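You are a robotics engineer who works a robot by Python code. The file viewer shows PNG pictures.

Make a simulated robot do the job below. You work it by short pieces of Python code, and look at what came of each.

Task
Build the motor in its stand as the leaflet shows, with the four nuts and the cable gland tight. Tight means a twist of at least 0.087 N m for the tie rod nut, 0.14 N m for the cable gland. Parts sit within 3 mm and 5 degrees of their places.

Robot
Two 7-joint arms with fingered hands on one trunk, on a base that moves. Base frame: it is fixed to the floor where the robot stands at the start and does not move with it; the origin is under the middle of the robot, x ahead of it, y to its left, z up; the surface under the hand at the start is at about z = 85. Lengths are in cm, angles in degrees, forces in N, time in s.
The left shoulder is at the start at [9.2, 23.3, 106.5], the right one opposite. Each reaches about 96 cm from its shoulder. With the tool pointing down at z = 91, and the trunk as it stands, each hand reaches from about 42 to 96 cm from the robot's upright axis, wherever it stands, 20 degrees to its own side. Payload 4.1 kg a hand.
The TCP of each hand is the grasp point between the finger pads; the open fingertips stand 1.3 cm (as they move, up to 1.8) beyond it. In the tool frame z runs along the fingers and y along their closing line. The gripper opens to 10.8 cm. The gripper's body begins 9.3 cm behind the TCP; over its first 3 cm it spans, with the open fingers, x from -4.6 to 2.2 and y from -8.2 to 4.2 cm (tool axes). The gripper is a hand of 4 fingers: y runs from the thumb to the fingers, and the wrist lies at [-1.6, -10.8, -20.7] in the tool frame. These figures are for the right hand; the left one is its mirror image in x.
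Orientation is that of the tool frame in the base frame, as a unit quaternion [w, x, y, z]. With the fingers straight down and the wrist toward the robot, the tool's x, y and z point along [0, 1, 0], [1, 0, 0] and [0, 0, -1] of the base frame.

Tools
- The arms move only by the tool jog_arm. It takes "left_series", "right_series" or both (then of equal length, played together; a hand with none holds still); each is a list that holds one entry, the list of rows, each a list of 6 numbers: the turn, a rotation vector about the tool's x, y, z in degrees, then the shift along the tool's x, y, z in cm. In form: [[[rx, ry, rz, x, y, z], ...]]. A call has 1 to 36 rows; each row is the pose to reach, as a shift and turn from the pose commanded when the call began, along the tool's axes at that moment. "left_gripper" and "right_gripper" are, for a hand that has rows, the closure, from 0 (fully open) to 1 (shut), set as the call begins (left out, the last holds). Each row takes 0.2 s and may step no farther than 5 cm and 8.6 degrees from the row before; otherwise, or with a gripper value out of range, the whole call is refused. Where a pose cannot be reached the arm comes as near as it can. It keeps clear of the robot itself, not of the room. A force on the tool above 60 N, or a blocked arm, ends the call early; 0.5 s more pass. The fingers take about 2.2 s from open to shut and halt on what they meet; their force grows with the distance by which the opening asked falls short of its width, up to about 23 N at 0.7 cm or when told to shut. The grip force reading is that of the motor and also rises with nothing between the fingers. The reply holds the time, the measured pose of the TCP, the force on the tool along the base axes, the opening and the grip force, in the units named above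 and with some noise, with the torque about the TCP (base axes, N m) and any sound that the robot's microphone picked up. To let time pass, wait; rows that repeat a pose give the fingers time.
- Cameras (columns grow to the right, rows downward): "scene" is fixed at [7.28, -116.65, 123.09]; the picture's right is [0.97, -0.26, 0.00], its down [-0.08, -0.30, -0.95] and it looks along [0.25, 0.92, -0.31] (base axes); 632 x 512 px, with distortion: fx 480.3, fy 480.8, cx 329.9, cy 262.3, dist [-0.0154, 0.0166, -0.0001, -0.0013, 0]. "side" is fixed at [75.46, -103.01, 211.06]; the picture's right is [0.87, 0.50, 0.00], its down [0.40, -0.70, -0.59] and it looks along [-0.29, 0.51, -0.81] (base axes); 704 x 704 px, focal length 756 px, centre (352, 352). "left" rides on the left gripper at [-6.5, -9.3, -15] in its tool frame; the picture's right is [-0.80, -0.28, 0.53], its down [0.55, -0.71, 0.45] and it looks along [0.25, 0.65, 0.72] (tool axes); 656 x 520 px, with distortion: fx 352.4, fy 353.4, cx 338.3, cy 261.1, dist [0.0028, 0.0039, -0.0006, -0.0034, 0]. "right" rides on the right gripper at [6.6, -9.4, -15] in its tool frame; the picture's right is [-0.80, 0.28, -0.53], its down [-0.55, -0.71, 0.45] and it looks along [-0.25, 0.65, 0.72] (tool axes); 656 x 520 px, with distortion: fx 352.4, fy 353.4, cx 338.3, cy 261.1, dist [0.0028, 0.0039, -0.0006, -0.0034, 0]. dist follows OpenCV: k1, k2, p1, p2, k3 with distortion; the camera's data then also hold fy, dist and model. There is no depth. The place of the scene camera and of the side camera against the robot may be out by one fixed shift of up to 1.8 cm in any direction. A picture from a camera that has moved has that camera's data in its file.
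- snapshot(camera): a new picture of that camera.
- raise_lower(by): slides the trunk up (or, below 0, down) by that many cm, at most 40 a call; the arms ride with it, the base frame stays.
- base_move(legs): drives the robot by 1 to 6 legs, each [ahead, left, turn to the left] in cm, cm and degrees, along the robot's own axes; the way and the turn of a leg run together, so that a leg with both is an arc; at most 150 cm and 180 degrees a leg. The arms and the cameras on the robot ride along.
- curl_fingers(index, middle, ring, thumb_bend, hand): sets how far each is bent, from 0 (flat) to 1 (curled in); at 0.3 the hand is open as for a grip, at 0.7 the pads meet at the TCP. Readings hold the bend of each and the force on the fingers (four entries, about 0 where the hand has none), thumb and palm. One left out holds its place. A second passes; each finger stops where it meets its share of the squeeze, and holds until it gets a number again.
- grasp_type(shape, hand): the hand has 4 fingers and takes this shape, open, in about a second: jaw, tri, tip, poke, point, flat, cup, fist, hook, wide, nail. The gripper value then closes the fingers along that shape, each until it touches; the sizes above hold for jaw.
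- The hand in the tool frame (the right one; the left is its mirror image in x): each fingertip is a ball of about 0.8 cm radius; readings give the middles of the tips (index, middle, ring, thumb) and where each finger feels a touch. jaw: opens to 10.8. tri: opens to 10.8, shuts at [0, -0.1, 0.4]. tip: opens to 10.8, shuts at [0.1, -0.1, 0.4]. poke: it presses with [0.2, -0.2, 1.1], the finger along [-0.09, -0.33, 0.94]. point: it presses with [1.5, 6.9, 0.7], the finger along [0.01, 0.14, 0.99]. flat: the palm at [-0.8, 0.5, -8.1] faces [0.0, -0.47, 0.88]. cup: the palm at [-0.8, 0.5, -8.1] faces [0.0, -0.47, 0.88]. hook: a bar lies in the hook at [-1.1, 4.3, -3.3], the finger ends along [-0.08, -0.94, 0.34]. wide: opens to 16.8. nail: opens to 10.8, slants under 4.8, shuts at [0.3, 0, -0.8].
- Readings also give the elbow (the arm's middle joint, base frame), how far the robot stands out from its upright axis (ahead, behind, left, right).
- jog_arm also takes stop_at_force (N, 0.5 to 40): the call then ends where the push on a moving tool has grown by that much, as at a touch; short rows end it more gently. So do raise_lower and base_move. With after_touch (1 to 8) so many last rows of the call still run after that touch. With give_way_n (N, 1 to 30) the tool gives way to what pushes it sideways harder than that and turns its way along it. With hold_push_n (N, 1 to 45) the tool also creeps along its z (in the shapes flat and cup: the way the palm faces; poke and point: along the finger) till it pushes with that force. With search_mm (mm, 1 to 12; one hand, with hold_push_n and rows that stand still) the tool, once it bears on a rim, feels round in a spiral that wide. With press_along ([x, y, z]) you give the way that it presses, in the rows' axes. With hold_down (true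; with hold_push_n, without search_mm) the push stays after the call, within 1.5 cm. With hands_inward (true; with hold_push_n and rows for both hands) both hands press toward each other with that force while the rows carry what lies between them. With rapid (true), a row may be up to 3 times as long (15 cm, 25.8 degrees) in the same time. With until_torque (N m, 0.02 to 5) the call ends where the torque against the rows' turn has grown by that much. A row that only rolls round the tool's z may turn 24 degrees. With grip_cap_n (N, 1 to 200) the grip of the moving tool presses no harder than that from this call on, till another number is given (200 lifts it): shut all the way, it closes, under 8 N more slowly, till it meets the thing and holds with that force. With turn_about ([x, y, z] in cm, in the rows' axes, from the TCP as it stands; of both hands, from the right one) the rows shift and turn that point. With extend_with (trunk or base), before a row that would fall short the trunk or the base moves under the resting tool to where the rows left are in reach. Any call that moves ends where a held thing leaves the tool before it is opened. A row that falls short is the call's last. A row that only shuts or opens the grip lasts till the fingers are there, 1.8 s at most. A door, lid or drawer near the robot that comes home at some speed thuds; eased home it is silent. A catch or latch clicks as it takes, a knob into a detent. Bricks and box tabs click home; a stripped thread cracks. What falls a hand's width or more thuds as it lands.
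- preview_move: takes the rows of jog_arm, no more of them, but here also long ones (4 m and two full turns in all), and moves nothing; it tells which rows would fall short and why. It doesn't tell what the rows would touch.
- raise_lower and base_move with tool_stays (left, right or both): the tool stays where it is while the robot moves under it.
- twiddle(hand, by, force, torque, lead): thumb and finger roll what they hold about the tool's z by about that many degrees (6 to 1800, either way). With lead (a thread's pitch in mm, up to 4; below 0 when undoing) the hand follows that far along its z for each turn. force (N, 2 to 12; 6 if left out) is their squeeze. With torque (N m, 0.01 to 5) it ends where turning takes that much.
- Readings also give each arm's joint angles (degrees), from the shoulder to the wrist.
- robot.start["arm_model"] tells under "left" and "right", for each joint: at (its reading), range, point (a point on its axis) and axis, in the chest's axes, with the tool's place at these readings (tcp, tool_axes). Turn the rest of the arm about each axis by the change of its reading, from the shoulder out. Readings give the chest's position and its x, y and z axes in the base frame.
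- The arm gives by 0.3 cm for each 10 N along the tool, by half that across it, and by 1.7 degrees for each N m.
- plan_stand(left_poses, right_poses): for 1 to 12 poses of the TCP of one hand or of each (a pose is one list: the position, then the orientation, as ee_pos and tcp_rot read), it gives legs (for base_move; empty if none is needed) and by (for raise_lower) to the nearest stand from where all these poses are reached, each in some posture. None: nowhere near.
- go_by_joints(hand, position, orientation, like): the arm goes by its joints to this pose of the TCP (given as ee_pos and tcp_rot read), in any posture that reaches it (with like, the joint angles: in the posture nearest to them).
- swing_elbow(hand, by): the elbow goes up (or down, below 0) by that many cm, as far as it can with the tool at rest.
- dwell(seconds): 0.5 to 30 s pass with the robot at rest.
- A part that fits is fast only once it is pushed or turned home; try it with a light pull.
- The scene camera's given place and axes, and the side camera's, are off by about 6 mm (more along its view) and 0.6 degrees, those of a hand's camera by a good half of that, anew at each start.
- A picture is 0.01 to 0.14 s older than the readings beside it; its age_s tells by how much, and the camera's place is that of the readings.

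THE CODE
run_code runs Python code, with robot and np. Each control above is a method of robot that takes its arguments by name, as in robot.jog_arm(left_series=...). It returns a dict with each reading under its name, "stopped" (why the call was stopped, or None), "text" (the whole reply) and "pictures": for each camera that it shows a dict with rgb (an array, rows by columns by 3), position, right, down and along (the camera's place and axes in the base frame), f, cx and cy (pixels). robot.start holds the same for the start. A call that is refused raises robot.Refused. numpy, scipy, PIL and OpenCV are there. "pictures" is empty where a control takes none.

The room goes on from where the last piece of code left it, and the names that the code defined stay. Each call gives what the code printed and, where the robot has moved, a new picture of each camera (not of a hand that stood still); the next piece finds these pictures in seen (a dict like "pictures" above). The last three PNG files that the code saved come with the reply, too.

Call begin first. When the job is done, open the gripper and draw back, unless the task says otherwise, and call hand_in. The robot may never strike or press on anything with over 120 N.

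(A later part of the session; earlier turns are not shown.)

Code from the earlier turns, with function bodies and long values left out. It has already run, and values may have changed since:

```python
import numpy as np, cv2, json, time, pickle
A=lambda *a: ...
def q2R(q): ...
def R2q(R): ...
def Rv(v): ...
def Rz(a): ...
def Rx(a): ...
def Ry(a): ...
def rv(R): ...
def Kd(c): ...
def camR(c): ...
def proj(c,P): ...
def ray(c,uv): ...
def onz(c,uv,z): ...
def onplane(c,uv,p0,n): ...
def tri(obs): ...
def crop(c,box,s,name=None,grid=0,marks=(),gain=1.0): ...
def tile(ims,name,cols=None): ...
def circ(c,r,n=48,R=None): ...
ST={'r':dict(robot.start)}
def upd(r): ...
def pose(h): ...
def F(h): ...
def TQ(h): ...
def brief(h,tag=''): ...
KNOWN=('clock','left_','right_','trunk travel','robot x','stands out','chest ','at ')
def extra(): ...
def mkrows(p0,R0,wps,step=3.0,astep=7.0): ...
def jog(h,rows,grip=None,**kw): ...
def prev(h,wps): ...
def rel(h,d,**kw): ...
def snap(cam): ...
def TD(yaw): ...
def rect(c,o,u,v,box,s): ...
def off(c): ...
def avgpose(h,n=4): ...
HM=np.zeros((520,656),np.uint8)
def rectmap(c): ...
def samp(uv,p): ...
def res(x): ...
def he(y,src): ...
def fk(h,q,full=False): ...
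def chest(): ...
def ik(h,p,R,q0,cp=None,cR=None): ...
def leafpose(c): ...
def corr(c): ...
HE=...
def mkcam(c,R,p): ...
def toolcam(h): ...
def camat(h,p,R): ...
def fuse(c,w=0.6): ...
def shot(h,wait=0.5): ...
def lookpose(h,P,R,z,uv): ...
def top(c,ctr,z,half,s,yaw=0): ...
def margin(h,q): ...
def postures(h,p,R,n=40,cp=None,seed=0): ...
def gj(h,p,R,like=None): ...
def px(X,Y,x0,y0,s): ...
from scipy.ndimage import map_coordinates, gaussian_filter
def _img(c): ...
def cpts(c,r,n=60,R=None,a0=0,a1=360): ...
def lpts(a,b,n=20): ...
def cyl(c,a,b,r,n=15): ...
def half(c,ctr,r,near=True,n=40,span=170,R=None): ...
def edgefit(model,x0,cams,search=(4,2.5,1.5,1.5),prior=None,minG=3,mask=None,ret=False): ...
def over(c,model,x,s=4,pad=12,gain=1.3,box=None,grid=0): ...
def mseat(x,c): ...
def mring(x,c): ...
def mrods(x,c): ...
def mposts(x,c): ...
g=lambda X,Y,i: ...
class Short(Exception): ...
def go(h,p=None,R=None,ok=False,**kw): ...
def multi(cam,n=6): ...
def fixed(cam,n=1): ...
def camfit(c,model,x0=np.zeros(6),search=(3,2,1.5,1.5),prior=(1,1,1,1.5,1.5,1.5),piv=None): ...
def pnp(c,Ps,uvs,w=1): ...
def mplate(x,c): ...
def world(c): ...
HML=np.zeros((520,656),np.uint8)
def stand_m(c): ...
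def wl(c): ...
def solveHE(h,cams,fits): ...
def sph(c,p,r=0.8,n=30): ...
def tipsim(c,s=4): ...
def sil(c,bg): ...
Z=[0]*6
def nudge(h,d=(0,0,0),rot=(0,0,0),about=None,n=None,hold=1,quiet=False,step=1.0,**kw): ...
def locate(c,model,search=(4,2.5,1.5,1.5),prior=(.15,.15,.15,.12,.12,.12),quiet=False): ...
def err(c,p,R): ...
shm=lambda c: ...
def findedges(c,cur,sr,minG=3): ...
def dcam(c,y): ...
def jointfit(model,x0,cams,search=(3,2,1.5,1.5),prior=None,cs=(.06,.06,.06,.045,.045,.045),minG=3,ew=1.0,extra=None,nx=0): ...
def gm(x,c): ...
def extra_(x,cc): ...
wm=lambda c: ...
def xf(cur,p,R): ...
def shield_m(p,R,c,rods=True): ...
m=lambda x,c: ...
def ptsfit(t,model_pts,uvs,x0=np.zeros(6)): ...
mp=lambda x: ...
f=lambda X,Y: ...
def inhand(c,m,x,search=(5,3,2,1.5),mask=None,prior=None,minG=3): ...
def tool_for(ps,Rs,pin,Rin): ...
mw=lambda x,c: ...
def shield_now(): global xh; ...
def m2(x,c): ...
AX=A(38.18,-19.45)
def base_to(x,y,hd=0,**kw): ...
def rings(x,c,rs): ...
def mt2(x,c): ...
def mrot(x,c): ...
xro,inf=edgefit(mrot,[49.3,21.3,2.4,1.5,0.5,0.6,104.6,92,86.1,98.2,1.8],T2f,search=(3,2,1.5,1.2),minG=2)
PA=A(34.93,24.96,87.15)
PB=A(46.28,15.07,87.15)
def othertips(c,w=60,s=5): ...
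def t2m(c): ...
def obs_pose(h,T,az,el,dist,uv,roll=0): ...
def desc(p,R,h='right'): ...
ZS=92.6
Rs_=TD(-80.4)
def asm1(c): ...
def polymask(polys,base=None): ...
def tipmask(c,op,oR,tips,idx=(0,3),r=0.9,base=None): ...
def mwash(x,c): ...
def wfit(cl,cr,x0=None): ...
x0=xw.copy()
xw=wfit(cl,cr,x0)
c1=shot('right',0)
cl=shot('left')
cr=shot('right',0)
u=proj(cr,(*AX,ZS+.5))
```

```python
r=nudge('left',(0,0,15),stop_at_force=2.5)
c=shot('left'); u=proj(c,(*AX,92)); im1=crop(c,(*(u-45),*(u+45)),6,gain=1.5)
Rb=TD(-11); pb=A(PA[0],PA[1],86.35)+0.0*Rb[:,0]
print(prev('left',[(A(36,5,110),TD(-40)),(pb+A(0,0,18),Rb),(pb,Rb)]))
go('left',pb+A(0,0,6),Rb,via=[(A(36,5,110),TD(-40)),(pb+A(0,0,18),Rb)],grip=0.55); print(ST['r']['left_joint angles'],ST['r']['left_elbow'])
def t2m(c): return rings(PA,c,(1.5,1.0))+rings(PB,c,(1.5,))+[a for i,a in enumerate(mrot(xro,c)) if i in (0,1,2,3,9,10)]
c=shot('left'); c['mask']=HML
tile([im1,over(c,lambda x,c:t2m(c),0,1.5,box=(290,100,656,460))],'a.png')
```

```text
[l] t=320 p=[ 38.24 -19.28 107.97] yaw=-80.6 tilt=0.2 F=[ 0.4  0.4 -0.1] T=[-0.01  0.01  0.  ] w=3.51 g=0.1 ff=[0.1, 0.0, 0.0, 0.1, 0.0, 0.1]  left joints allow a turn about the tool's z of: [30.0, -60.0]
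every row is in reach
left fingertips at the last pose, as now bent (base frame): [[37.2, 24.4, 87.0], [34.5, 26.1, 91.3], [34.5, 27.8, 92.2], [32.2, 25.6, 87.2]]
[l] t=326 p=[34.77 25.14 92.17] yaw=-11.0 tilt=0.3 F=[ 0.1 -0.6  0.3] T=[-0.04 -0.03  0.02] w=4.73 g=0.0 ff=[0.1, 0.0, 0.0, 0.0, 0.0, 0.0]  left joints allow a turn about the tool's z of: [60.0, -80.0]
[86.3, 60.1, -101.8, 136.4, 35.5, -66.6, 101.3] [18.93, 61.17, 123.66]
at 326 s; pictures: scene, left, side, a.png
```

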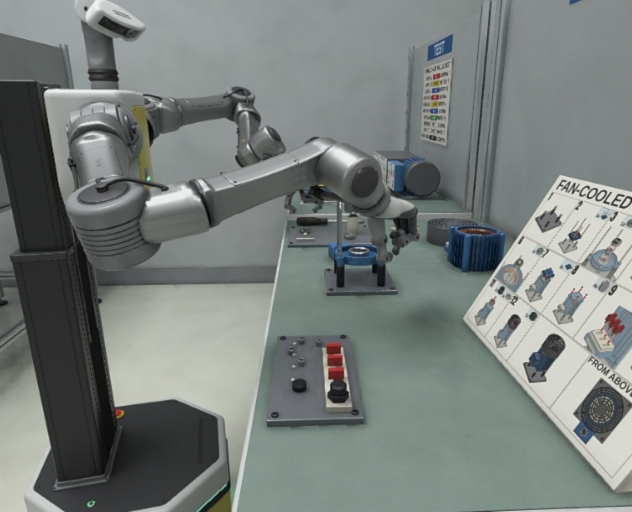

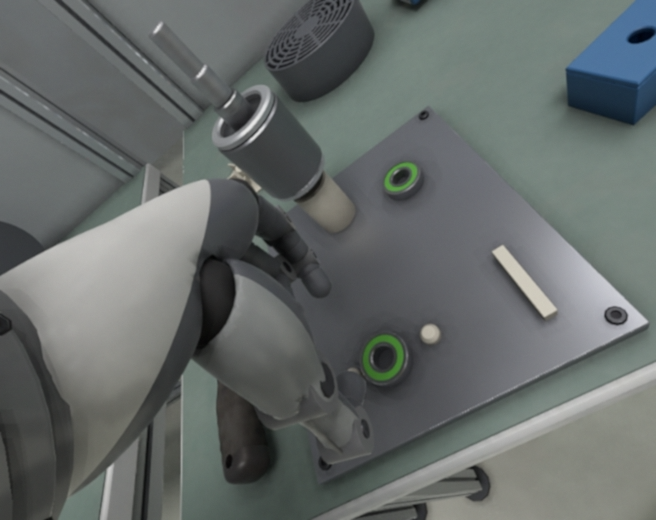

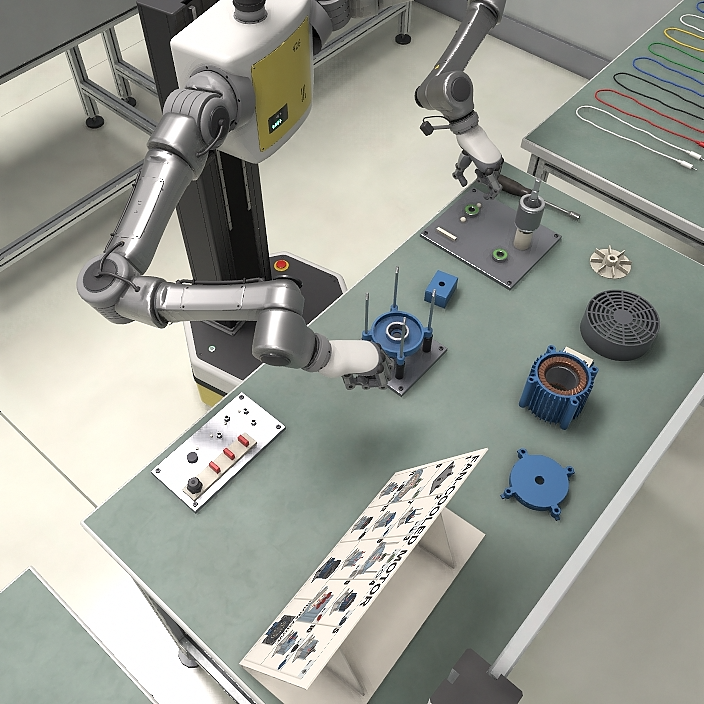

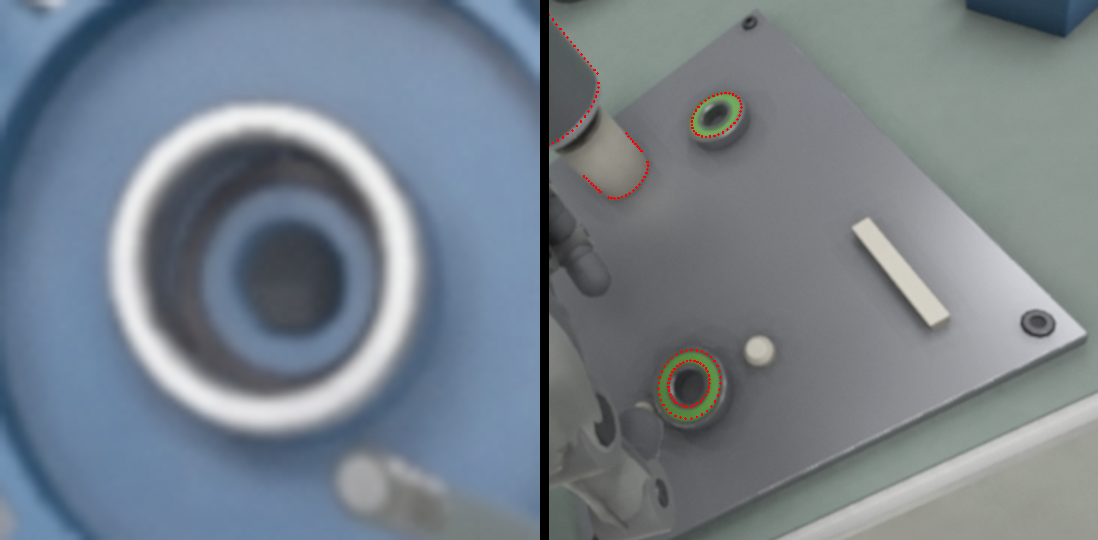

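```python
c=locate(c,t2m,prior=(.25,.25,.25,.2,.2,.2)); e,er=err(c,pb+A(0,0,1.5),Rb); print(e,er)
nudge('left',e,er,stop_at_force=3)
c=locate(shot('left'),t2m,prior=(.25,.25,.25,.2,.2,.2)); e,er=err(c,pb,Rb); print(e,er)
nudge('left',e,stop_at_force=3,step=0.4)
c1=shot('left')
r=jog('left',[Z]*8,grip=1.0,grip_cap_n=8); brief('left'); print(r['left_fingertips'])
c2=shot('left')
r=nudge('left',(0,0,2),step=0.5); print(r['left_fingertips'])
c3=shot('left')
tile([crop(c,(280,260,400,400),4,gain=1.6) for c in (c1,c2,c3)],'a.png')
```

```text
locate [ 0.06 -0.19  0.13 -0.2   0.01  0.07] used 162/190 med 0.29px in 0.80
[-0.03 -0.18 -4.33] [ 0.15 -0.44  0.09]
[l] t=329 p=[34.74 24.85 87.88] yaw=-11.0 tilt=0.2 F=[ 0.2 -0.1 -0.5] T=[0.01 0.02 0.02] w=4.73 g=0.0 ff=[0.1, 0.0, 0.0, 0.1, 0.1, 0.1]  left joints allow a turn about the tool's z of: [70.0, -80.0]
  locate [-0.07 -0.8  -0.07 -0.22  0.07 -0.29] used 161/190 med 0.23px in 0.79
[ 0.17  0.19 -1.79] [ 0.08 -0.65 -0.16]
[l] t=331 p=[34.82 25.01 86.15] yaw=-11.0 tilt=0.2 F=[ 0.2 -0.8  1.1] T=[0.   0.01 0.  ] w=4.73 g=0.0 ff=[0.6, 0.0, 0.0, 0.1, 0.5, 0.1]  left joints allow a turn about the tool's z of: [360.0, -80.0]
[l] t=335 p=[34.84 25.05 86.12] yaw=-11.0 tilt=0.2 F=[-0.2  0.5  0.5] T=[-0.01 -0.03  0.02] w=2.94 g=8.3 ff=[7.0, 0.0, 0.0, 0.0, 6.5, 0.0]  left joints allow a turn about the tool's z of: [360.0, -80.0]
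[[-0.03, 2.04, -0.8], [1.0, -0.12, -6.37], [2.7, -0.47, -7.06], [-0.01, -2.35, -0.88]]
[l] t=337 p=[34.92 25.1  88.13] yaw=-11.0 tilt=0.2 F=[-0.2  0.2 -0.2] T=[ 0.03 -0.01 -0.01] w=2.88 g=8.0 ff=[6.8, 0.1, 0.0, 0.1, 6.7, 0.1]  left joints allow a turn about the tool's z of: [70.0, -80.0]
[[-0.03, 2.04, -0.8], [1.0, -0.12, -6.37], [2.7, -0.47, -7.06], [-0.03, -2.35, -0.93]]
at 338 s; pictures: scene, left, side, a.png
```

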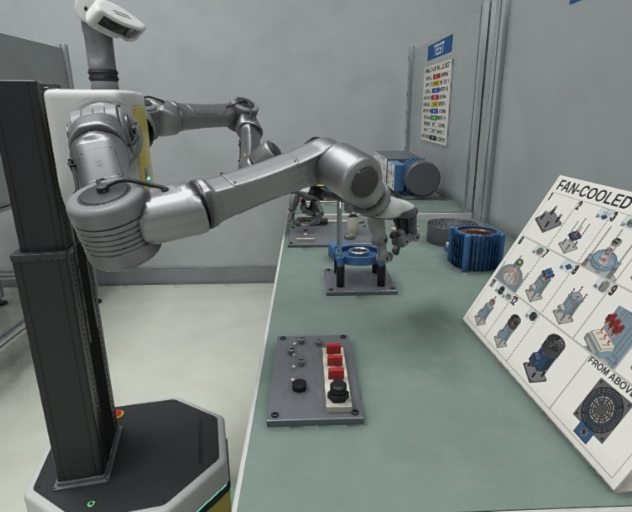

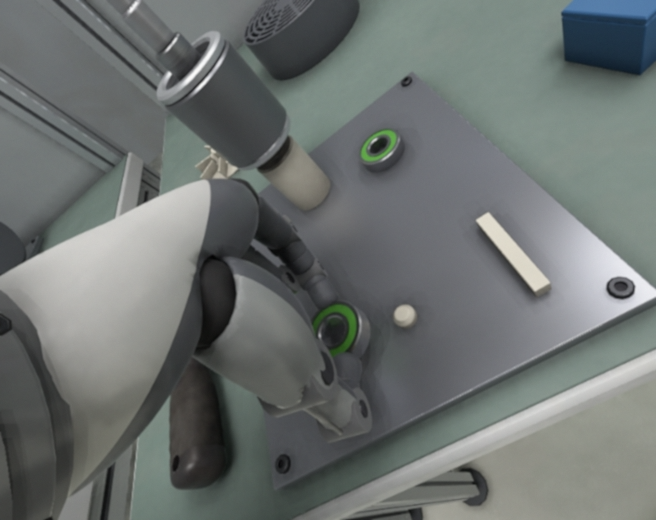

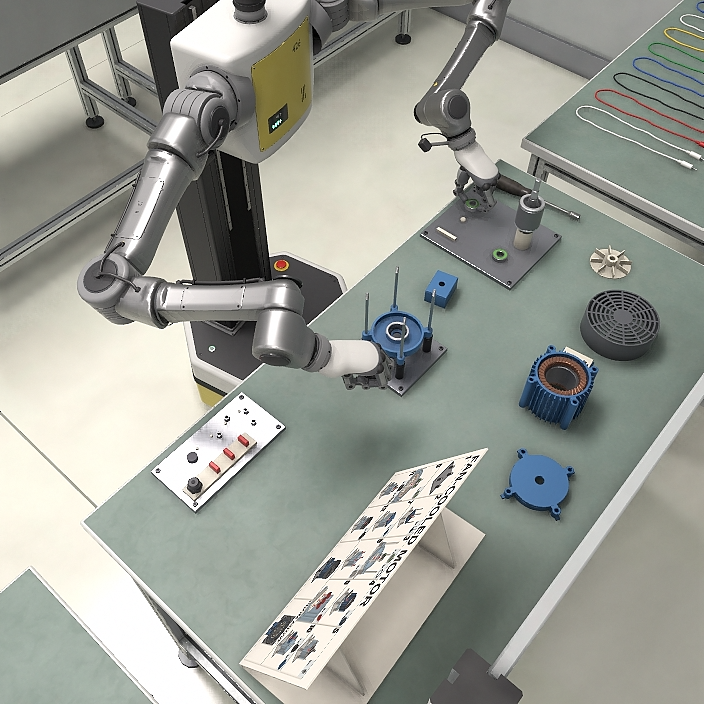

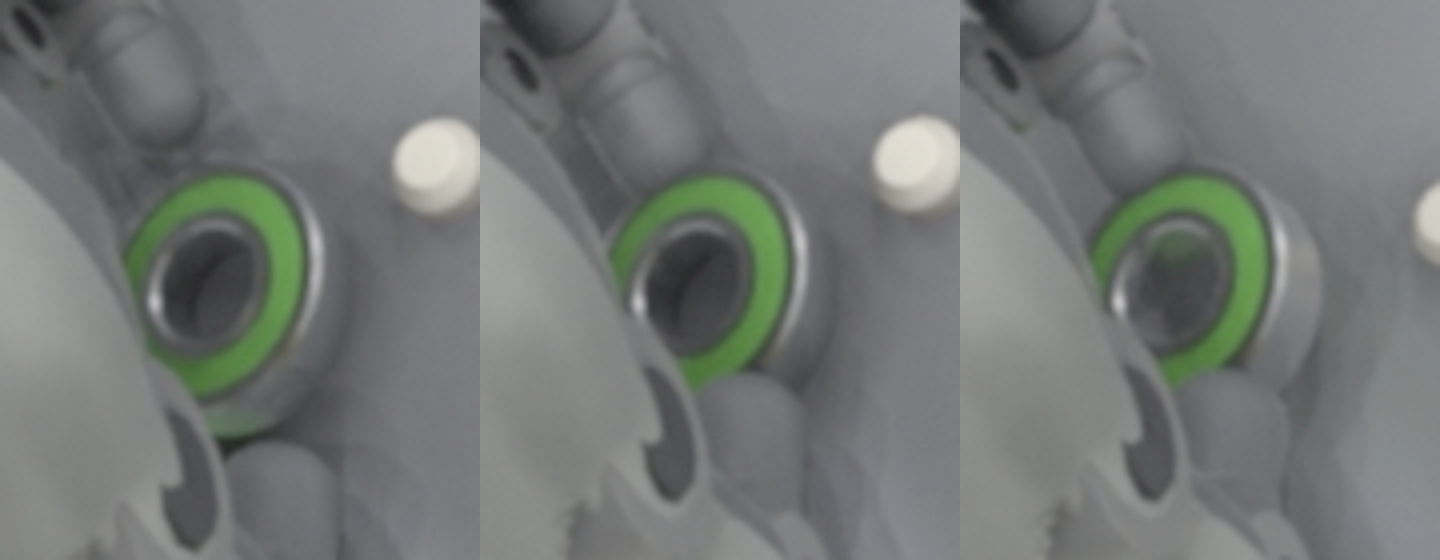

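```python
r=nudge('left',(0,0,-1.6),step=0.5)
r=nudge('left',(0,0,-0.6),step=0.1,stop_at_force=1.5)
z0=pose('left')[0][2]
r=jog('left',[Z]*4,grip=0.62); brief('left')
r=nudge('left',(0,0,0.38))
r=jog('left',[Z]*8,grip=1.0,grip_cap_n=8); brief('left'); print(r['left_fingertips'])
c2=shot('left')
r=nudge('left',(0,0,2),step=0.5); print(r['left_fingertips'])
c3=shot('left')
tile([crop(c,(280,260,400,400),4,gain=1.6) for c in (c2,c3)],'a.png')
```

```text
[l] t=339 p=[34.76 25.12 86.53] yaw=-11.0 tilt=0.2 F=[0.2 0.4 0.4] T=[0.01 0.01 0.01] w=2.92 g=7.7 ff=[7.2, 0.1, 0.1, 0.0, 7.2, 0.0]  left joints allow a turn about the tool's z of: [360.0, -80.0]
[l] t=341 p=[34.87 25.06 85.98] yaw=-11.0 tilt=0.2 F=[0.7 0.  1. ] T=[0.02 0.01 0.  ] w=2.91 g=7.9 ff=[6.8, 0.0, 0.0, 0.0, 7.0, 0.0] STOP:stopped in row 7 (left hand): the force on the tool changed by as much as was asked; the commanded pose now lies on the row's line, as far along as the tool got left joints allow a turn about the tool's z of: [360.0, -80.0] | stopped in row 7 (left hand): the force on the tool changed by as much as was asked; the commanded pose now lies on the row's line, as far along as the tool got
[l] t=343 p=[34.8  25.02 86.2 ] yaw=-11.0 tilt=0.3 F=[-0.4 -0.2  0.5] T=[ 0.   -0.02  0.  ] w=4.0 g=0.2 ff=[1.0, 0.0, 0.0, 0.0, 0.0, 0.1]  left joints allow a turn about the tool's z of: [360.0, -80.0]
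[l] t=344 p=[34.91 24.95 86.47] yaw=-11.0 tilt=0.2 F=[ 0.4 -0.6  0. ] T=[-0.01  0.01  0.  ] w=4.17 g=0.1 ff=[0.1, 0.0, 0.1, 0.0, 0.1, 0.1]  left joints allow a turn about the tool's z of: [360.0, -80.0]
[l] t=346 p=[34.79 24.87 86.5 ] yaw=-11.0 tilt=0.3 F=[0.2 0.4 2.8] T=[ 0.01 -0.04 -0.02] w=2.84 g=5.1 ff=[4.2, 0.0, 0.1, 0.1, 3.8, 0.0]  left joints allow a turn about the tool's z of: [360.0, -80.0]
[[-0.17, 2.17, -0.86], [0.96, -0.37, -5.91], [2.71, -0.76, -6.7], [-0.01, -2.12, -0.9]]
[l] t=348 p=[35.03 24.94 88.51] yaw=-11.0 tilt=0.2 F=[ 0.7  0.2 -1.3] T=[0.03 0.   0.  ] w=2.28 g=8.2 ff=[6.9, 0.0, 0.0, 0.0, 7.2, 0.0]  left joints allow a turn about the tool's z of: [70.0, -80.0]
[[-0.13, 2.0, -0.73], [1.01, -0.36, -6.37], [2.71, -0.53, -6.98], [-0.06, -2.08, -0.82]]
at 349 s; pictures: scene, left, side, a.png
```

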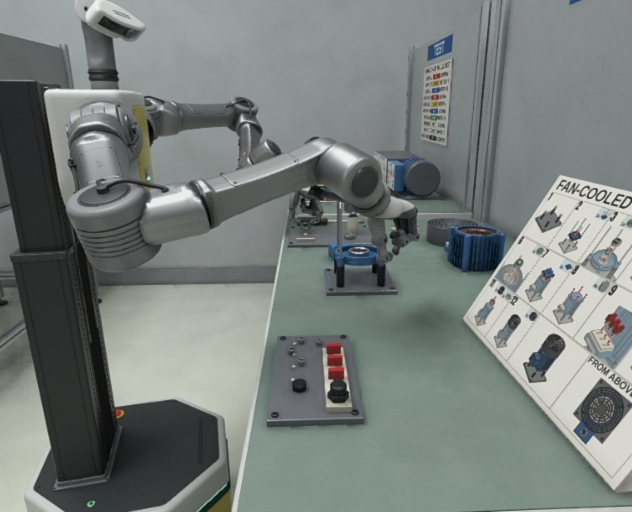

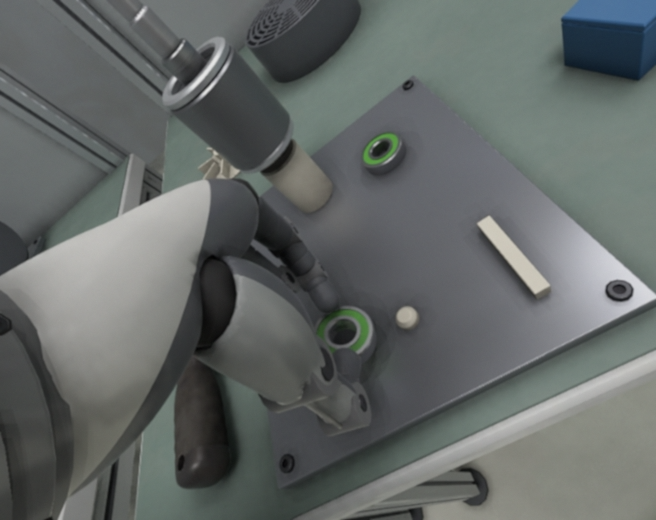

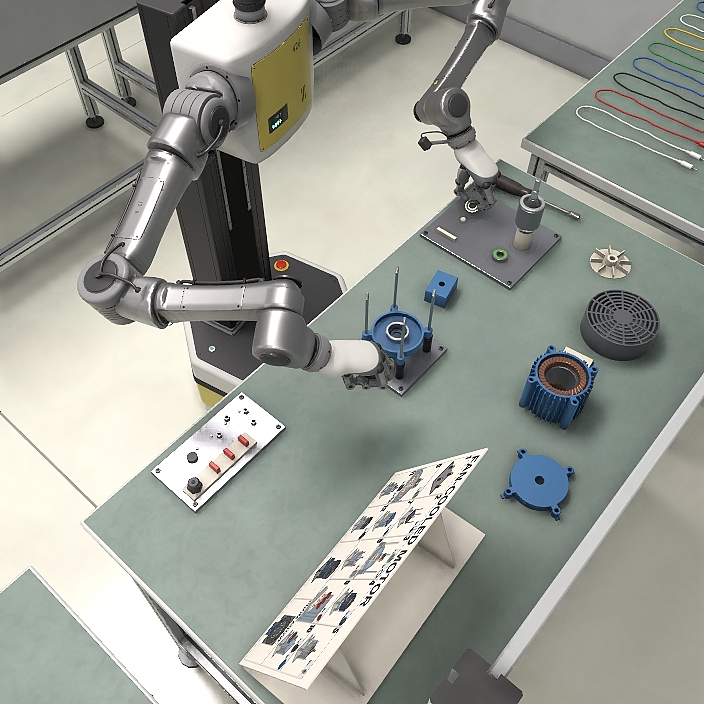

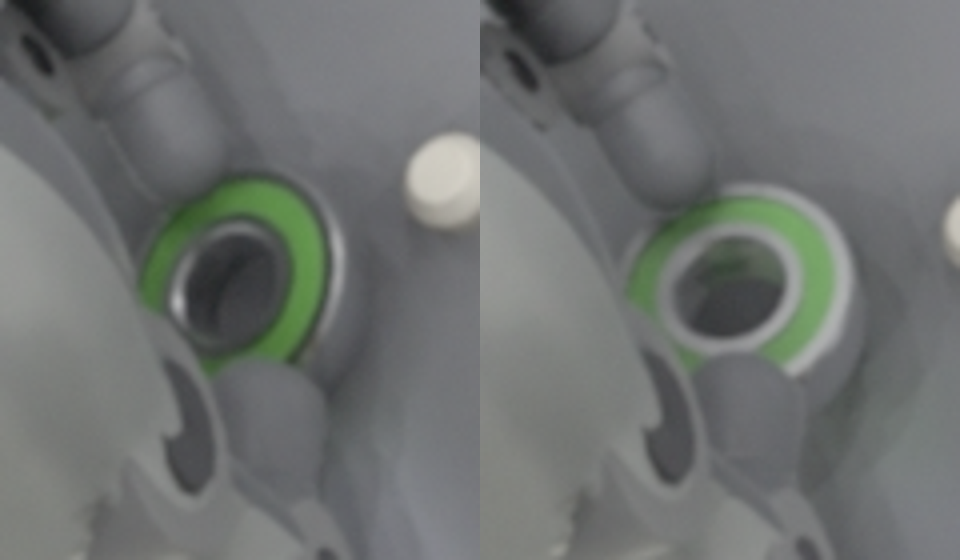

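```python
def green(c):
    if '_g' not in c:
        f=c['rgb'].astype(float); g=(f[...,1]-0.5*(f[...,0]+f[...,2]))/(f.mean(2)+20)*400
        c['_g']=np.repeat(gaussian_filter(g,0.6)[...,None],3,2)
    d=dict(c); d['_f']=c['_g']; return d
def mbear(x,c): R=Rv([x[3],x[4],0]); return [cpts(x[:3],1.5,50,R),cpts(x[:3],1.0,40,R)]
def bear_in(c,x0,pr=(1,1,.3,30,30)):
    t=toolcam('left'); t['rgb']=c['rgb']; t=green(t)
    t['mask']=tipmask(t,np.zeros(3),np.eye(3),c['tips'],r=0.95,base=polymask([[(0,520),(0,300),(308,300),(328,342),(345,370),(380,385),(380,520)]]))
    x,inf=edgefit(mbear,x0,[t],search=(4,3,2,1.5),prior=pr,minG=5); print(x,inf); return x,over(t,mbear,x,4,box=(280,260,400,400))
x1,i1=bear_in(c2,[0,0,-0.7,0,0]); x2_,i2=bear_in(c3,[0,0,-0.3,0,10])
tile([i1,i2],'a.png')
r=nudge('left',(0,0,-1.2),step=0.4)
r=nudge('left',(0,0,-1.0),step=0.1,stop_at_force=2)
x3,i3=bear_in(shot('left'),x2_); tile([i1,i2,i3],'a.png')
```

```text
[-0.56 -0.7  -1.76  5.59  2.53] used 43/90 med 0.22px in 0.91
[-0.06  0.46  0.29  2.75 27.4 ] used 44/90 med 0.30px in 0.70
[l] t=350 p=[34.86 25.08 87.31] yaw=-11.0 tilt=0.2 F=[-0.5 -0.2 -0.4] T=[-0.04 -0.01  0.  ] w=2.41 g=7.8 ff=[7.1, 0.0, 0.0, 0.0, 7.7, 0.0]  left joints allow a turn about the tool's z of: [70.0, -80.0]
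[l] t=352 p=[34.88 24.99 86.94] yaw=-11.0 tilt=0.2 F=[0.  0.2 0.2] T=[ 0.03  0.   -0.01] w=2.33 g=8.2 ff=[8.3, 0.1, 0.0, 0.0, 7.5, 0.1] STOP:stopped in row 6 (left hand): the force on the tool changed by as much as was asked; the commanded pose now lies on the row's line, as far along as the tool got left joints allow a turn about the tool's z of: [70.0, -80.0] | stopped in row 6 (left hand): the force on the tool changed by as much as was asked; the commanded pose now lies on the row's line, as far along as the tool got
[-0.26  0.02 -0.33  3.8   4.75] used 53/90 med 0.30px in 0.75
at 352 s; pictures: scene, left, side, a.png
```

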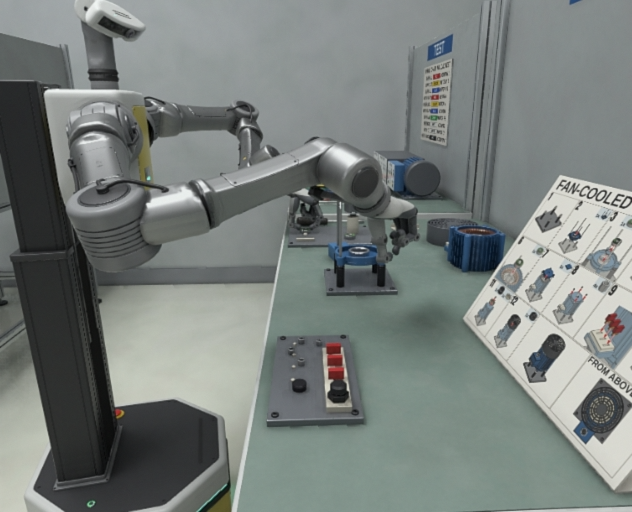

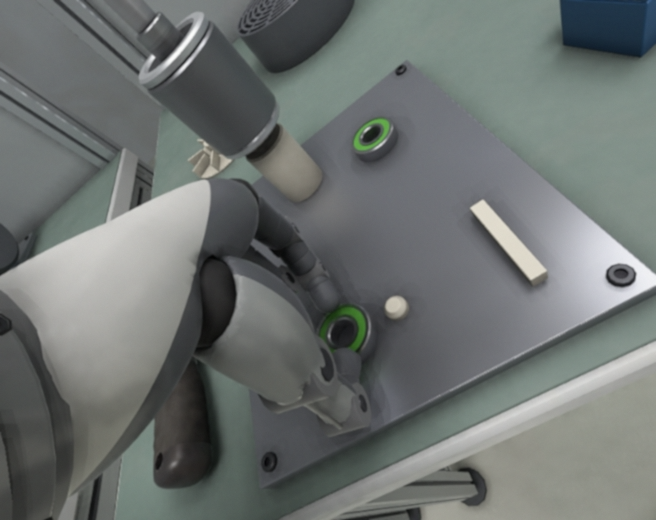

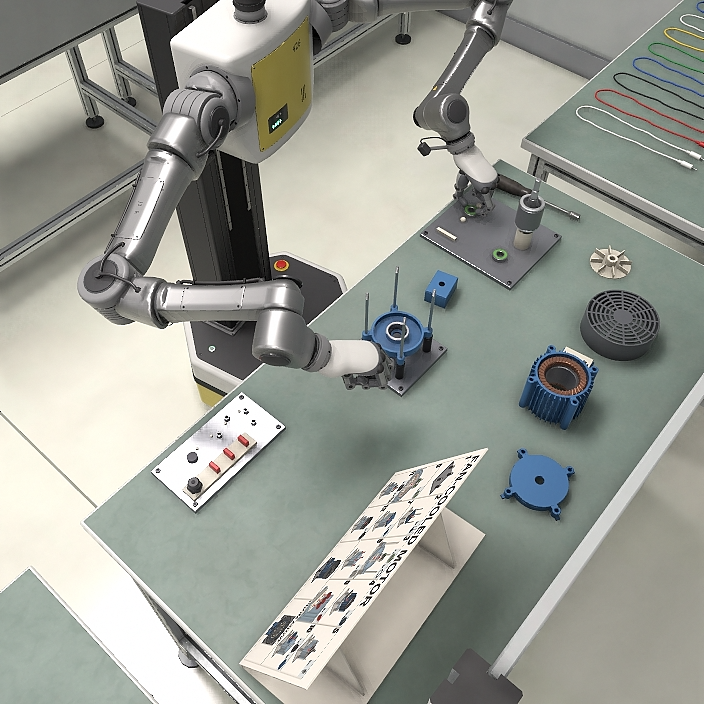

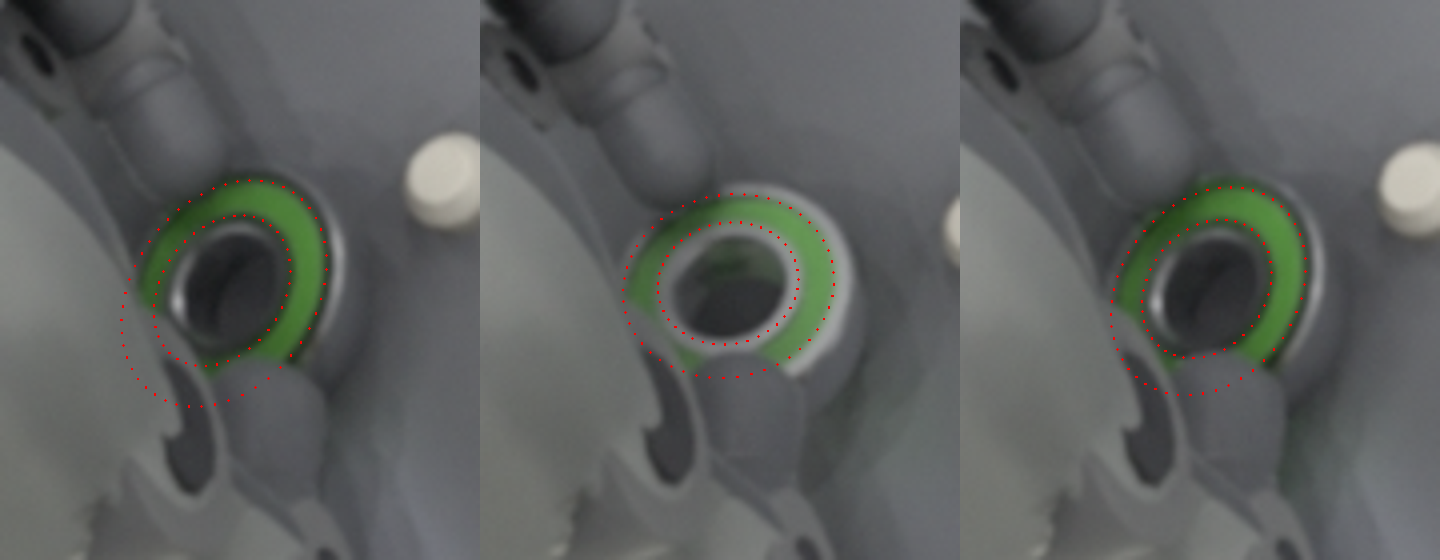

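```python
r=jog('left',[Z]*5,grip=0.56); brief('left')
c=shot('left')
def flat_in(c,zt,x0):
    """bearing centre on a known level, in the tool frame"""
    t=toolcam('left'); t['rgb']=c['rgb']; t=green(t)
    t['mask']=tipmask(t,np.zeros(3),np.eye(3),c['tips'],r=0.95,base=polymask([[(0,520),(0,300),(308,300),(328,342),(345,370),(380,385),(380,520)]]))
    mm=lambda x,c:mbear([x[0],x[1],zt,0,0],c)
    x,inf=edgefit(mm,x0,[t],search=(4,3,2,1.5),minG=5); print(x,inf); return x
xb=flat_in(c,-(87.15-c['tp'][2]),[0,0])
d=c['tR']@A(xb[0]+0.05,xb[1]+0.05,0); d[2]=86.22-c['tp'][2]; print(d)
nudge('left',d,step=0.3)
r=jog('left',[Z]*8,grip=1.0,grip_cap_n=8); brief('left'); print(r['left_fingertips'])
r=nudge('left',(0,0,2),step=0.5); print(r['left_fingertips'])
x2_,i2=bear_in(shot('left'),[0,0,-0.95,0,0],pr=(1,1,.05,30,30)); i2.save('a.png')
```

```text
[l] t=355 p=[34.89 24.99 86.94] yaw=-11.0 tilt=0.2 F=[ 0.  -0.6  0.3] T=[-0.03  0.01  0.01] w=4.71 g=0.2 ff=[0.0, 0.1, 0.1, 0.0, 0.0, 0.0]  left joints allow a turn about the tool's z of: [70.0, -80.0]
[-0.2   0.04] used 68/90 med 0.36px in 0.81
[ 0.05 -0.17 -0.77]
[l] t=356 p=[34.9  24.87 86.17] yaw=-11.0 tilt=0.2 F=[-0.7  0.6  1.4] T=[ 0.   -0.01 -0.01] w=4.71 g=0.1 ff=[0.2, 0.1, 0.0, 0.0, 0.0, 0.0]  left joints allow a turn about the tool's z of: [360.0, -80.0]
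[l] t=359 p=[34.9  24.86 86.15] yaw=-11.0 tilt=0.2 F=[ 0.   0.3 -0.5] T=[-0.03  0.02  0.03] w=2.73 g=8.2 ff=[7.3, 0.0, 0.1, 0.0, 7.3, 0.0]  left joints allow a turn about the tool's z of: [360.0, -80.0]
[[-0.26, 1.94, -0.78], [0.89, -0.15, -6.29], [2.73, -0.54, -7.15], [-0.03, -2.43, -0.89]]
[l] t=361 p=[34.9  24.75 88.11] yaw=-11.0 tilt=0.2 F=[ 0.   0.  -0.3] T=[-0.01  0.    0.03] w=2.72 g=7.9 ff=[7.3, 0.0, 0.1, 0.0, 7.4, 0.1]  left joints allow a turn about the tool's z of: [70.0, -80.0]
[[-0.26, 1.94, -0.78], [0.89, -0.15, -6.29], [2.73, -0.54, -7.15], [-0.03, -2.43, -0.89]]
[-0.25 -0.51 -1.56  2.61  3.24] used 34/90 med 0.11px in 1.00
at 361 s; pictures: scene, left, side, a.png
```

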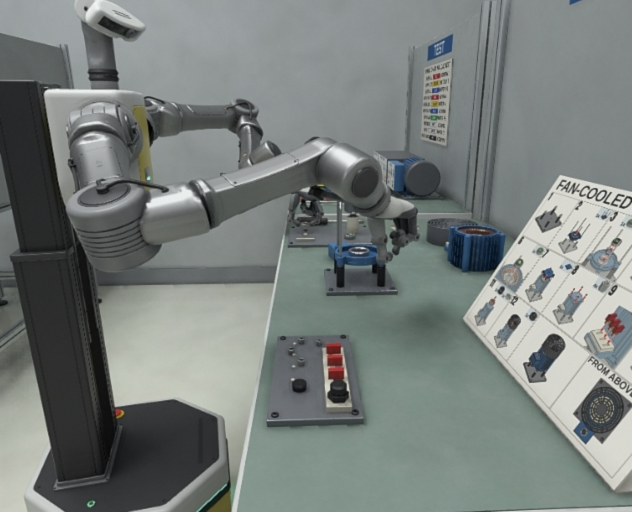

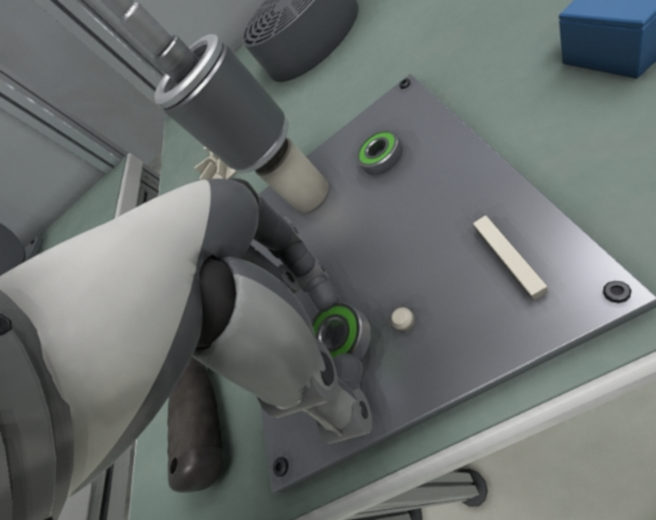

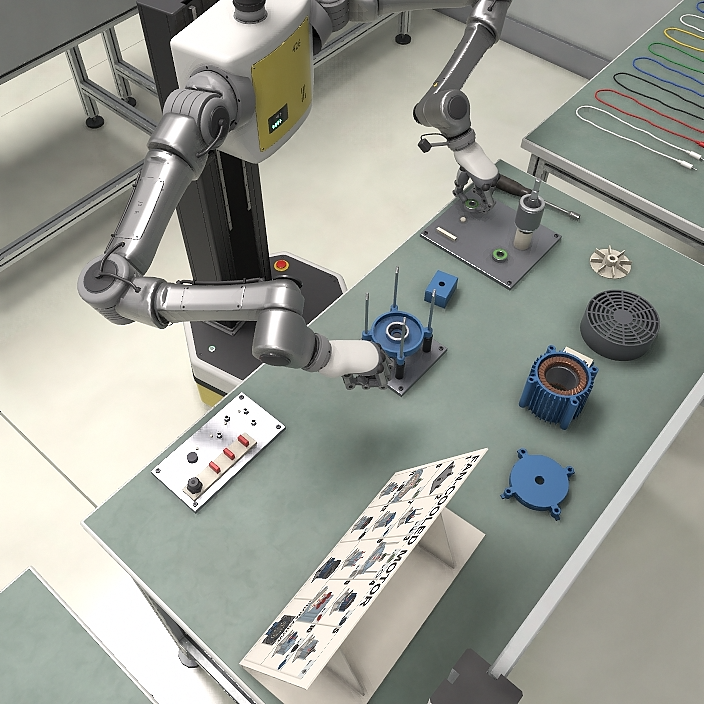

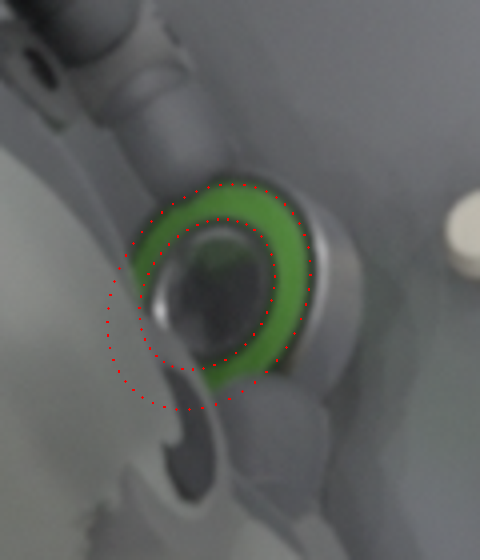

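```python
lib11=r'''
def edgefit(model,x0,cams,search=(4,2.5,1.5,1.5),prior=None,minG=3,sig=0.8):
    x0=A(x0); x=x0.copy(); pw=np.full(len(x),1e-5) if prior is None else 1/A(prior)**2
    for sr in search:
        M=[findedges(c,model(x,c),sr,minG) for c in cams]
        f=lambda y:np.nan_to_num(np.concatenate([((proj(c,np.vstack([a for a,b in model(y,c)]))-m)*n).sum(1)*w for c,(m,n,w) in zip(cams,M)]))
        for it in range(4):
            r=f(x); J=np.stack([(f(x+1e-3*e)-r)/1e-3 for e in np.eye(len(x))],1)
            w=1/(1+(r/max(0.35,sr/(3 if it==0 else 6)))**2)/sig**2
            H=J.T@(J*w[:,None])+np.diag(pw); x=x-np.linalg.solve(H,J.T@(r*w)+pw*(x-x0))
    w=np.concatenate([m[2] for m in M]); r=f(x)[w>0]/w[w>0]; ST['sd']=np.sqrt(np.diag(np.linalg.inv(H)))
    return x,(f'used {int((w>0).sum())}/{len(w)} med {np.median(abs(r)):.2f}px in {np.mean(abs(r)<0.6):.2f}' if len(r) else 'none')
def locate(c,model,search=(4,2.5,1.5,1.5),prior=(.09,.09,.09,.07,.07,.07),quiet=False):
    if 'mask' not in c: c['mask']=HM if c['hand']=='right' else HML
    d,y,inf=camfit(c,model,search=search,prior=prior); h=c['hand']
    d['tR']=camR(d).T@HE[h]['Rc']; d['tp']=d['position']-d['tR']@HE[h]['pc']
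    if not quiet: print('  locate',h[0],y,inf)
    return d
def extra():
    t=ST['r'].get('text','')
    return ' | '.join(l for l in t.split('\n') if l.strip() and not l.startswith(KNOWN+('stopped in row','taken')) and 'joints allow a turn' not in l)
def brief(h,tag=''):
    r=ST['r']; p,R=pose(h)
    yaw=np.degrees(np.arctan2(R[1,1],R[0,1])); tilt=np.degrees(np.arccos(np.clip(-R[2,2],-1,1)))
    print(f"{tag}[{h[0]}] t={r['clock']:.0f} p={p} yaw={yaw:.1f} tilt={tilt:.1f} F={F(h)} T={TQ(h)} w={r[h+'_gripper_width']} g={r[h+'_grip_force']} ff={r[h+'_finger forces']}", ('STOP:'+str(r['stopped']).split('; the commanded')[0]) if r.get('stopped') else '', extra())
def arm(h): print('  q',ST['r'][h+'_joint angles'],'elbow',ST['r'][h+'_elbow'])
'''
open('lib11.py','w').write(lib11); exec(lib11)
x2_,i2=bear_in(shot('left'),[0,0,-0.95,0,0],pr=(1,1,.03,3,30))
go('left',A(*AX,108),Rs_,via=[(pb+A(0,0,20),Rb),(A(37,3,110),TD(-50))],step=2,astep=6); arm('left')
c=locate(shot('left'),asm1); ptg=A(*AX,ZS+1.2)-Rs_@A(x2_[0],x2_[1],0); e,er=err(c,ptg,Rs_); print(e,er)
nudge('left',(e[0],e[1],0),er)
r=nudge('left',(0,0,e[2]),stop_at_force=2.5)
cl=locate(shot('left'),asm1); cr=locate(shot('right'),asm1)
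def bfit(cl,cr,xin,zs=ZS):
    op,oR=cl['tp'],cl['tR']; tips=cl['tips']
    a=green(cl); b=green(cr)
    a['mask']=tipmask(cl,op,oR,tips,r=.95,base=polymask([[(0,520),(0,300),(308,300),(328,342),(345,370),(380,385),(380,520)]]))
    b['mask']=polymask([proj(cr,sph(cr,op+oR@(tips[0]+A(0,dy,dz)),1.0)[0]) for dy,dz in ((0,0),(0.8,-.2),(1.6,-.3),(2.2,-1.2))],tipmask(cr,op,oR,tips))
    x,inf=edgefit(mbear,[*(op+oR@A(xin[:3])),0,0],[a,b],search=(4,3,2,1.5),prior=[.3,.3,.3,8,8],minG=5)
    a=dict(a); b=dict(b); a.pop('_f'); b.pop('_f')
    ms=lambda y,c:[cpts(y,2.27,60)]
    y,inf2=edgefit(ms,[*AX,zs],[a,b],search=(3,2,1.5),prior=[.1,.1,.1]); print(x,inf,y,inf2,'offset',y[:2]-x[:2],'in hand',oR.T@(x[:3]-op))
    u=proj(cr,(*AX,zs+1)); mm=lambda _,c:mbear(x,c)+ms(y,c)
    tile([over(cl,mm,x,5,box=(290,270,410,390)),over(cr,mm,x,6,box=(*(u-50),*(u+50)))],'a.png'); return x,y
xb,yb=bfit(cl,cr,x2_)
```

```text
[-0.01 -0.1  -0.95 -0.51  3.47] used 36/90 med 0.22px in 0.94
[l] t=370 p=[ 38.35 -19.52 108.13] yaw=-80.4 tilt=0.2 F=[-0.8 -0.6  0.3] T=[-0.04  0.03  0.  ] w=2.77 g=7.8 ff=[7.4, 0.1, 0.0, 0.0, 7.4, 0.1]  
  q [107.3, 5.3, -74.7, 66.5, 101.9, -52.6, 2.6] elbow [23.72, 23.42, 128.22]
  locate l [-0.1   0.03 -0.05 -0.07  0.    0.11] used 379/450 med 0.32px in 0.79
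[ -0.12  -0.03 -14.23] [ 0.13  0.04 -0.08]
[l] t=372 p=[ 38.12 -19.51 107.9 ] yaw=-80.4 tilt=0.2 F=[-0.7  0.2 -0.9] T=[-0.03  0.02 -0.01] w=2.77 g=7.8 ff=[7.3, 0.0, 0.0, 0.0, 7.4, 0.0]  
[l] t=378 p=[ 38.12 -19.34  93.92] yaw=-80.4 tilt=0.2 F=[-0.8 -0.8 -0.2] T=[ 0.   -0.01 -0.03] w=2.77 g=7.6 ff=[7.5, 0.1, 0.0, 0.0, 7.3, 0.0]  
  locate l [-0.09 -0.01  0.08 -0.18  0.11  0.13] used 249/450 med 0.42px in 0.65
  locate r [ 0.08  0.01  0.02 -0.   -0.02  0.1 ] used 321/450 med 0.41px in 0.63
[ 38.17 -19.33  94.75   0.75   0.89] used 102/180 med 0.15px in 0.97 [ 38.15 -19.45  92.62] used 75/120 med 0.25px in 0.79 offset [-0.02 -0.12] in hand [-0.07 -0.12 -0.95]
at 379 s; pictures: scene, left, side, a.png
```

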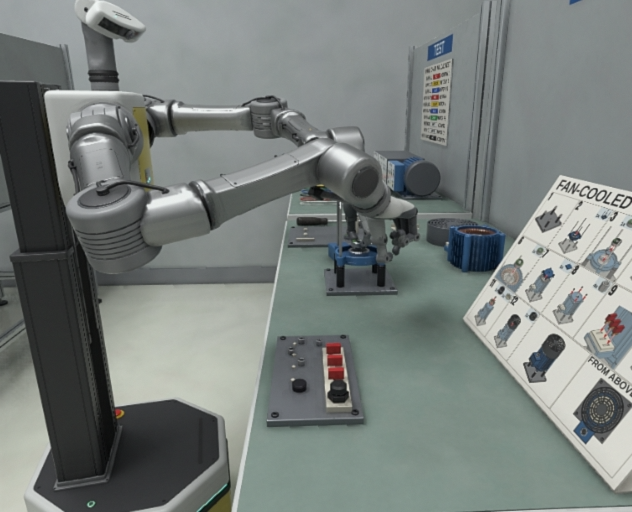

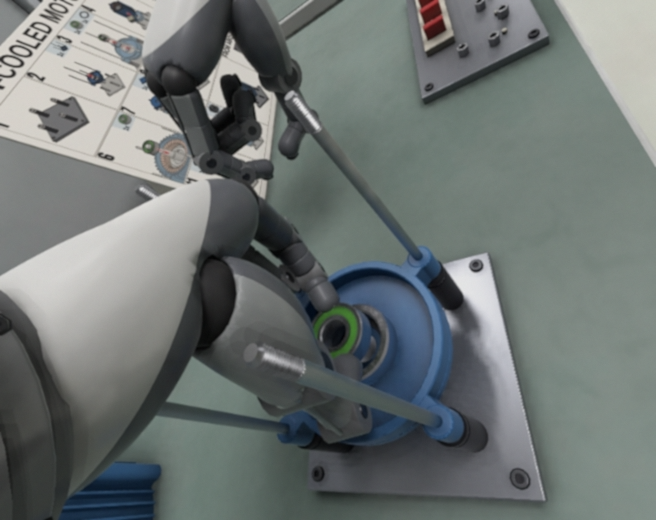

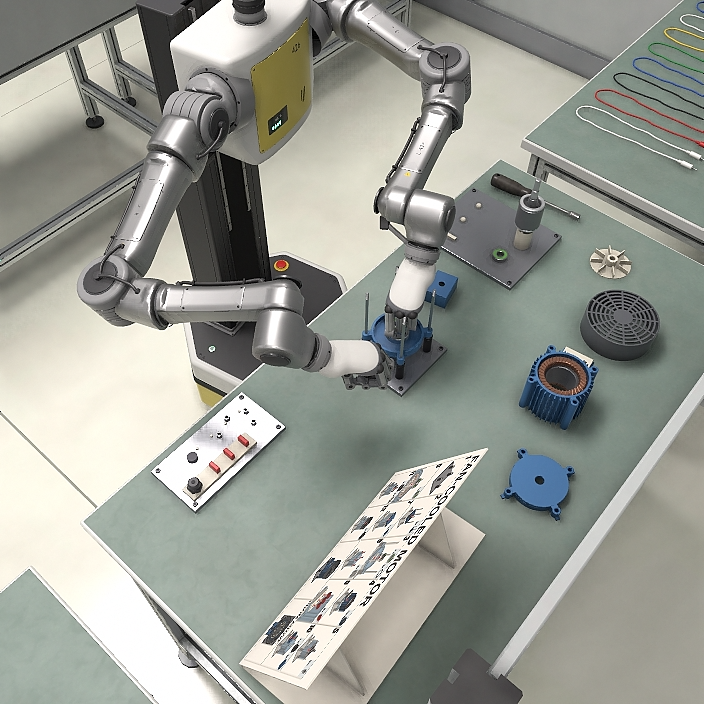

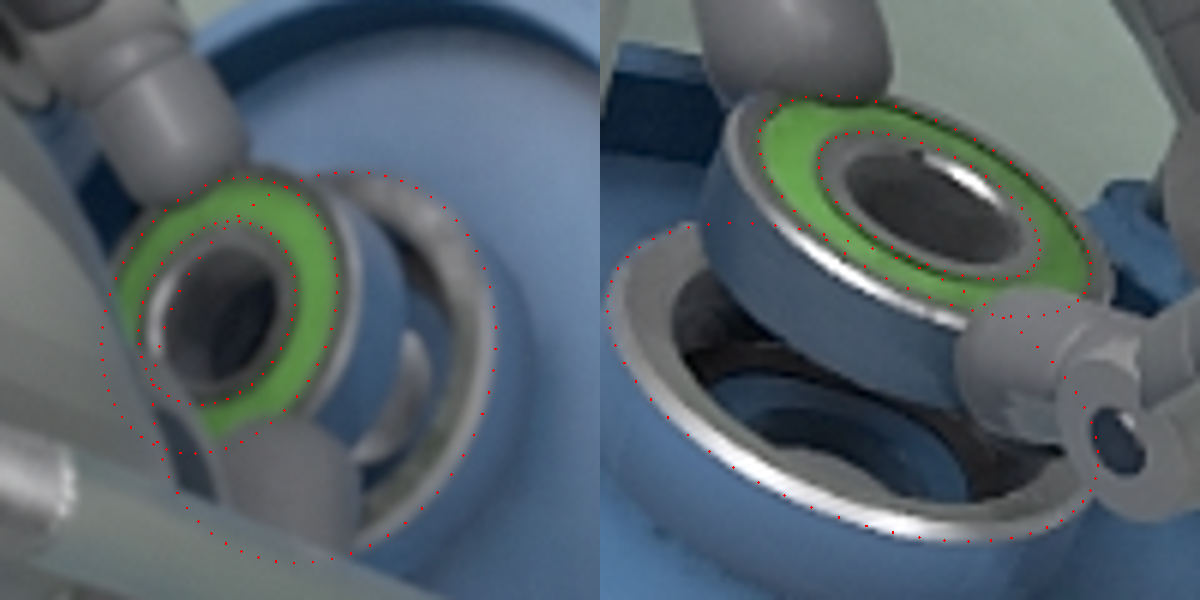

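```python
nudge('left',(-0.02,-0.12,-0.7),step=0.3)
r=nudge('left',(0,0,-0.7),step=0.07,stop_at_force=2)
cl=locate(shot('left'),asm1); cr=locate(shot('right'),asm1)
xb,yb=bfit(cl,cr,A(-0.07,-0.12,-0.95))
```

```text
[l] t=380 p=[ 38.14 -19.39  93.  ] yaw=-80.4 tilt=0.1 F=[-1.   0.8 -0.2] T=[ 0.    0.   -0.01] w=2.67 g=8.5 ff=[7.7, 0.0, 0.1, 0.0, 7.5, 0.0]  
[l] t=382 p=[ 38.03 -19.45  92.78] yaw=-80.4 tilt=0.2 F=[-0.6  0.4  0.6] T=[ 0.02  0.02 -0.02] w=2.68 g=8.3 ff=[8.6, 0.0, 0.0, 0.0, 8.5, 0.1] STOP:stopped in row 7 (left hand): the force on the tool changed by as much as was asked 
  locate l [-0.03  0.01  0.1  -0.17  0.11  0.11] used 235/450 med 0.38px in 0.70
  locate r [ 0.08 -0.    0.01 -0.01 -0.02  0.11] used 302/450 med 0.40px in 0.65
[ 38.15 -19.4   93.72   0.66   0.9 ] used 107/180 med 0.21px in 0.96 [ 38.15 -19.45  92.62] used 63/120 med 0.22px in 0.84 offset [-0.   -0.05] in hand [-0.05 -0.12 -0.89]
at 383 s; pictures: scene, left, side, a.png
```

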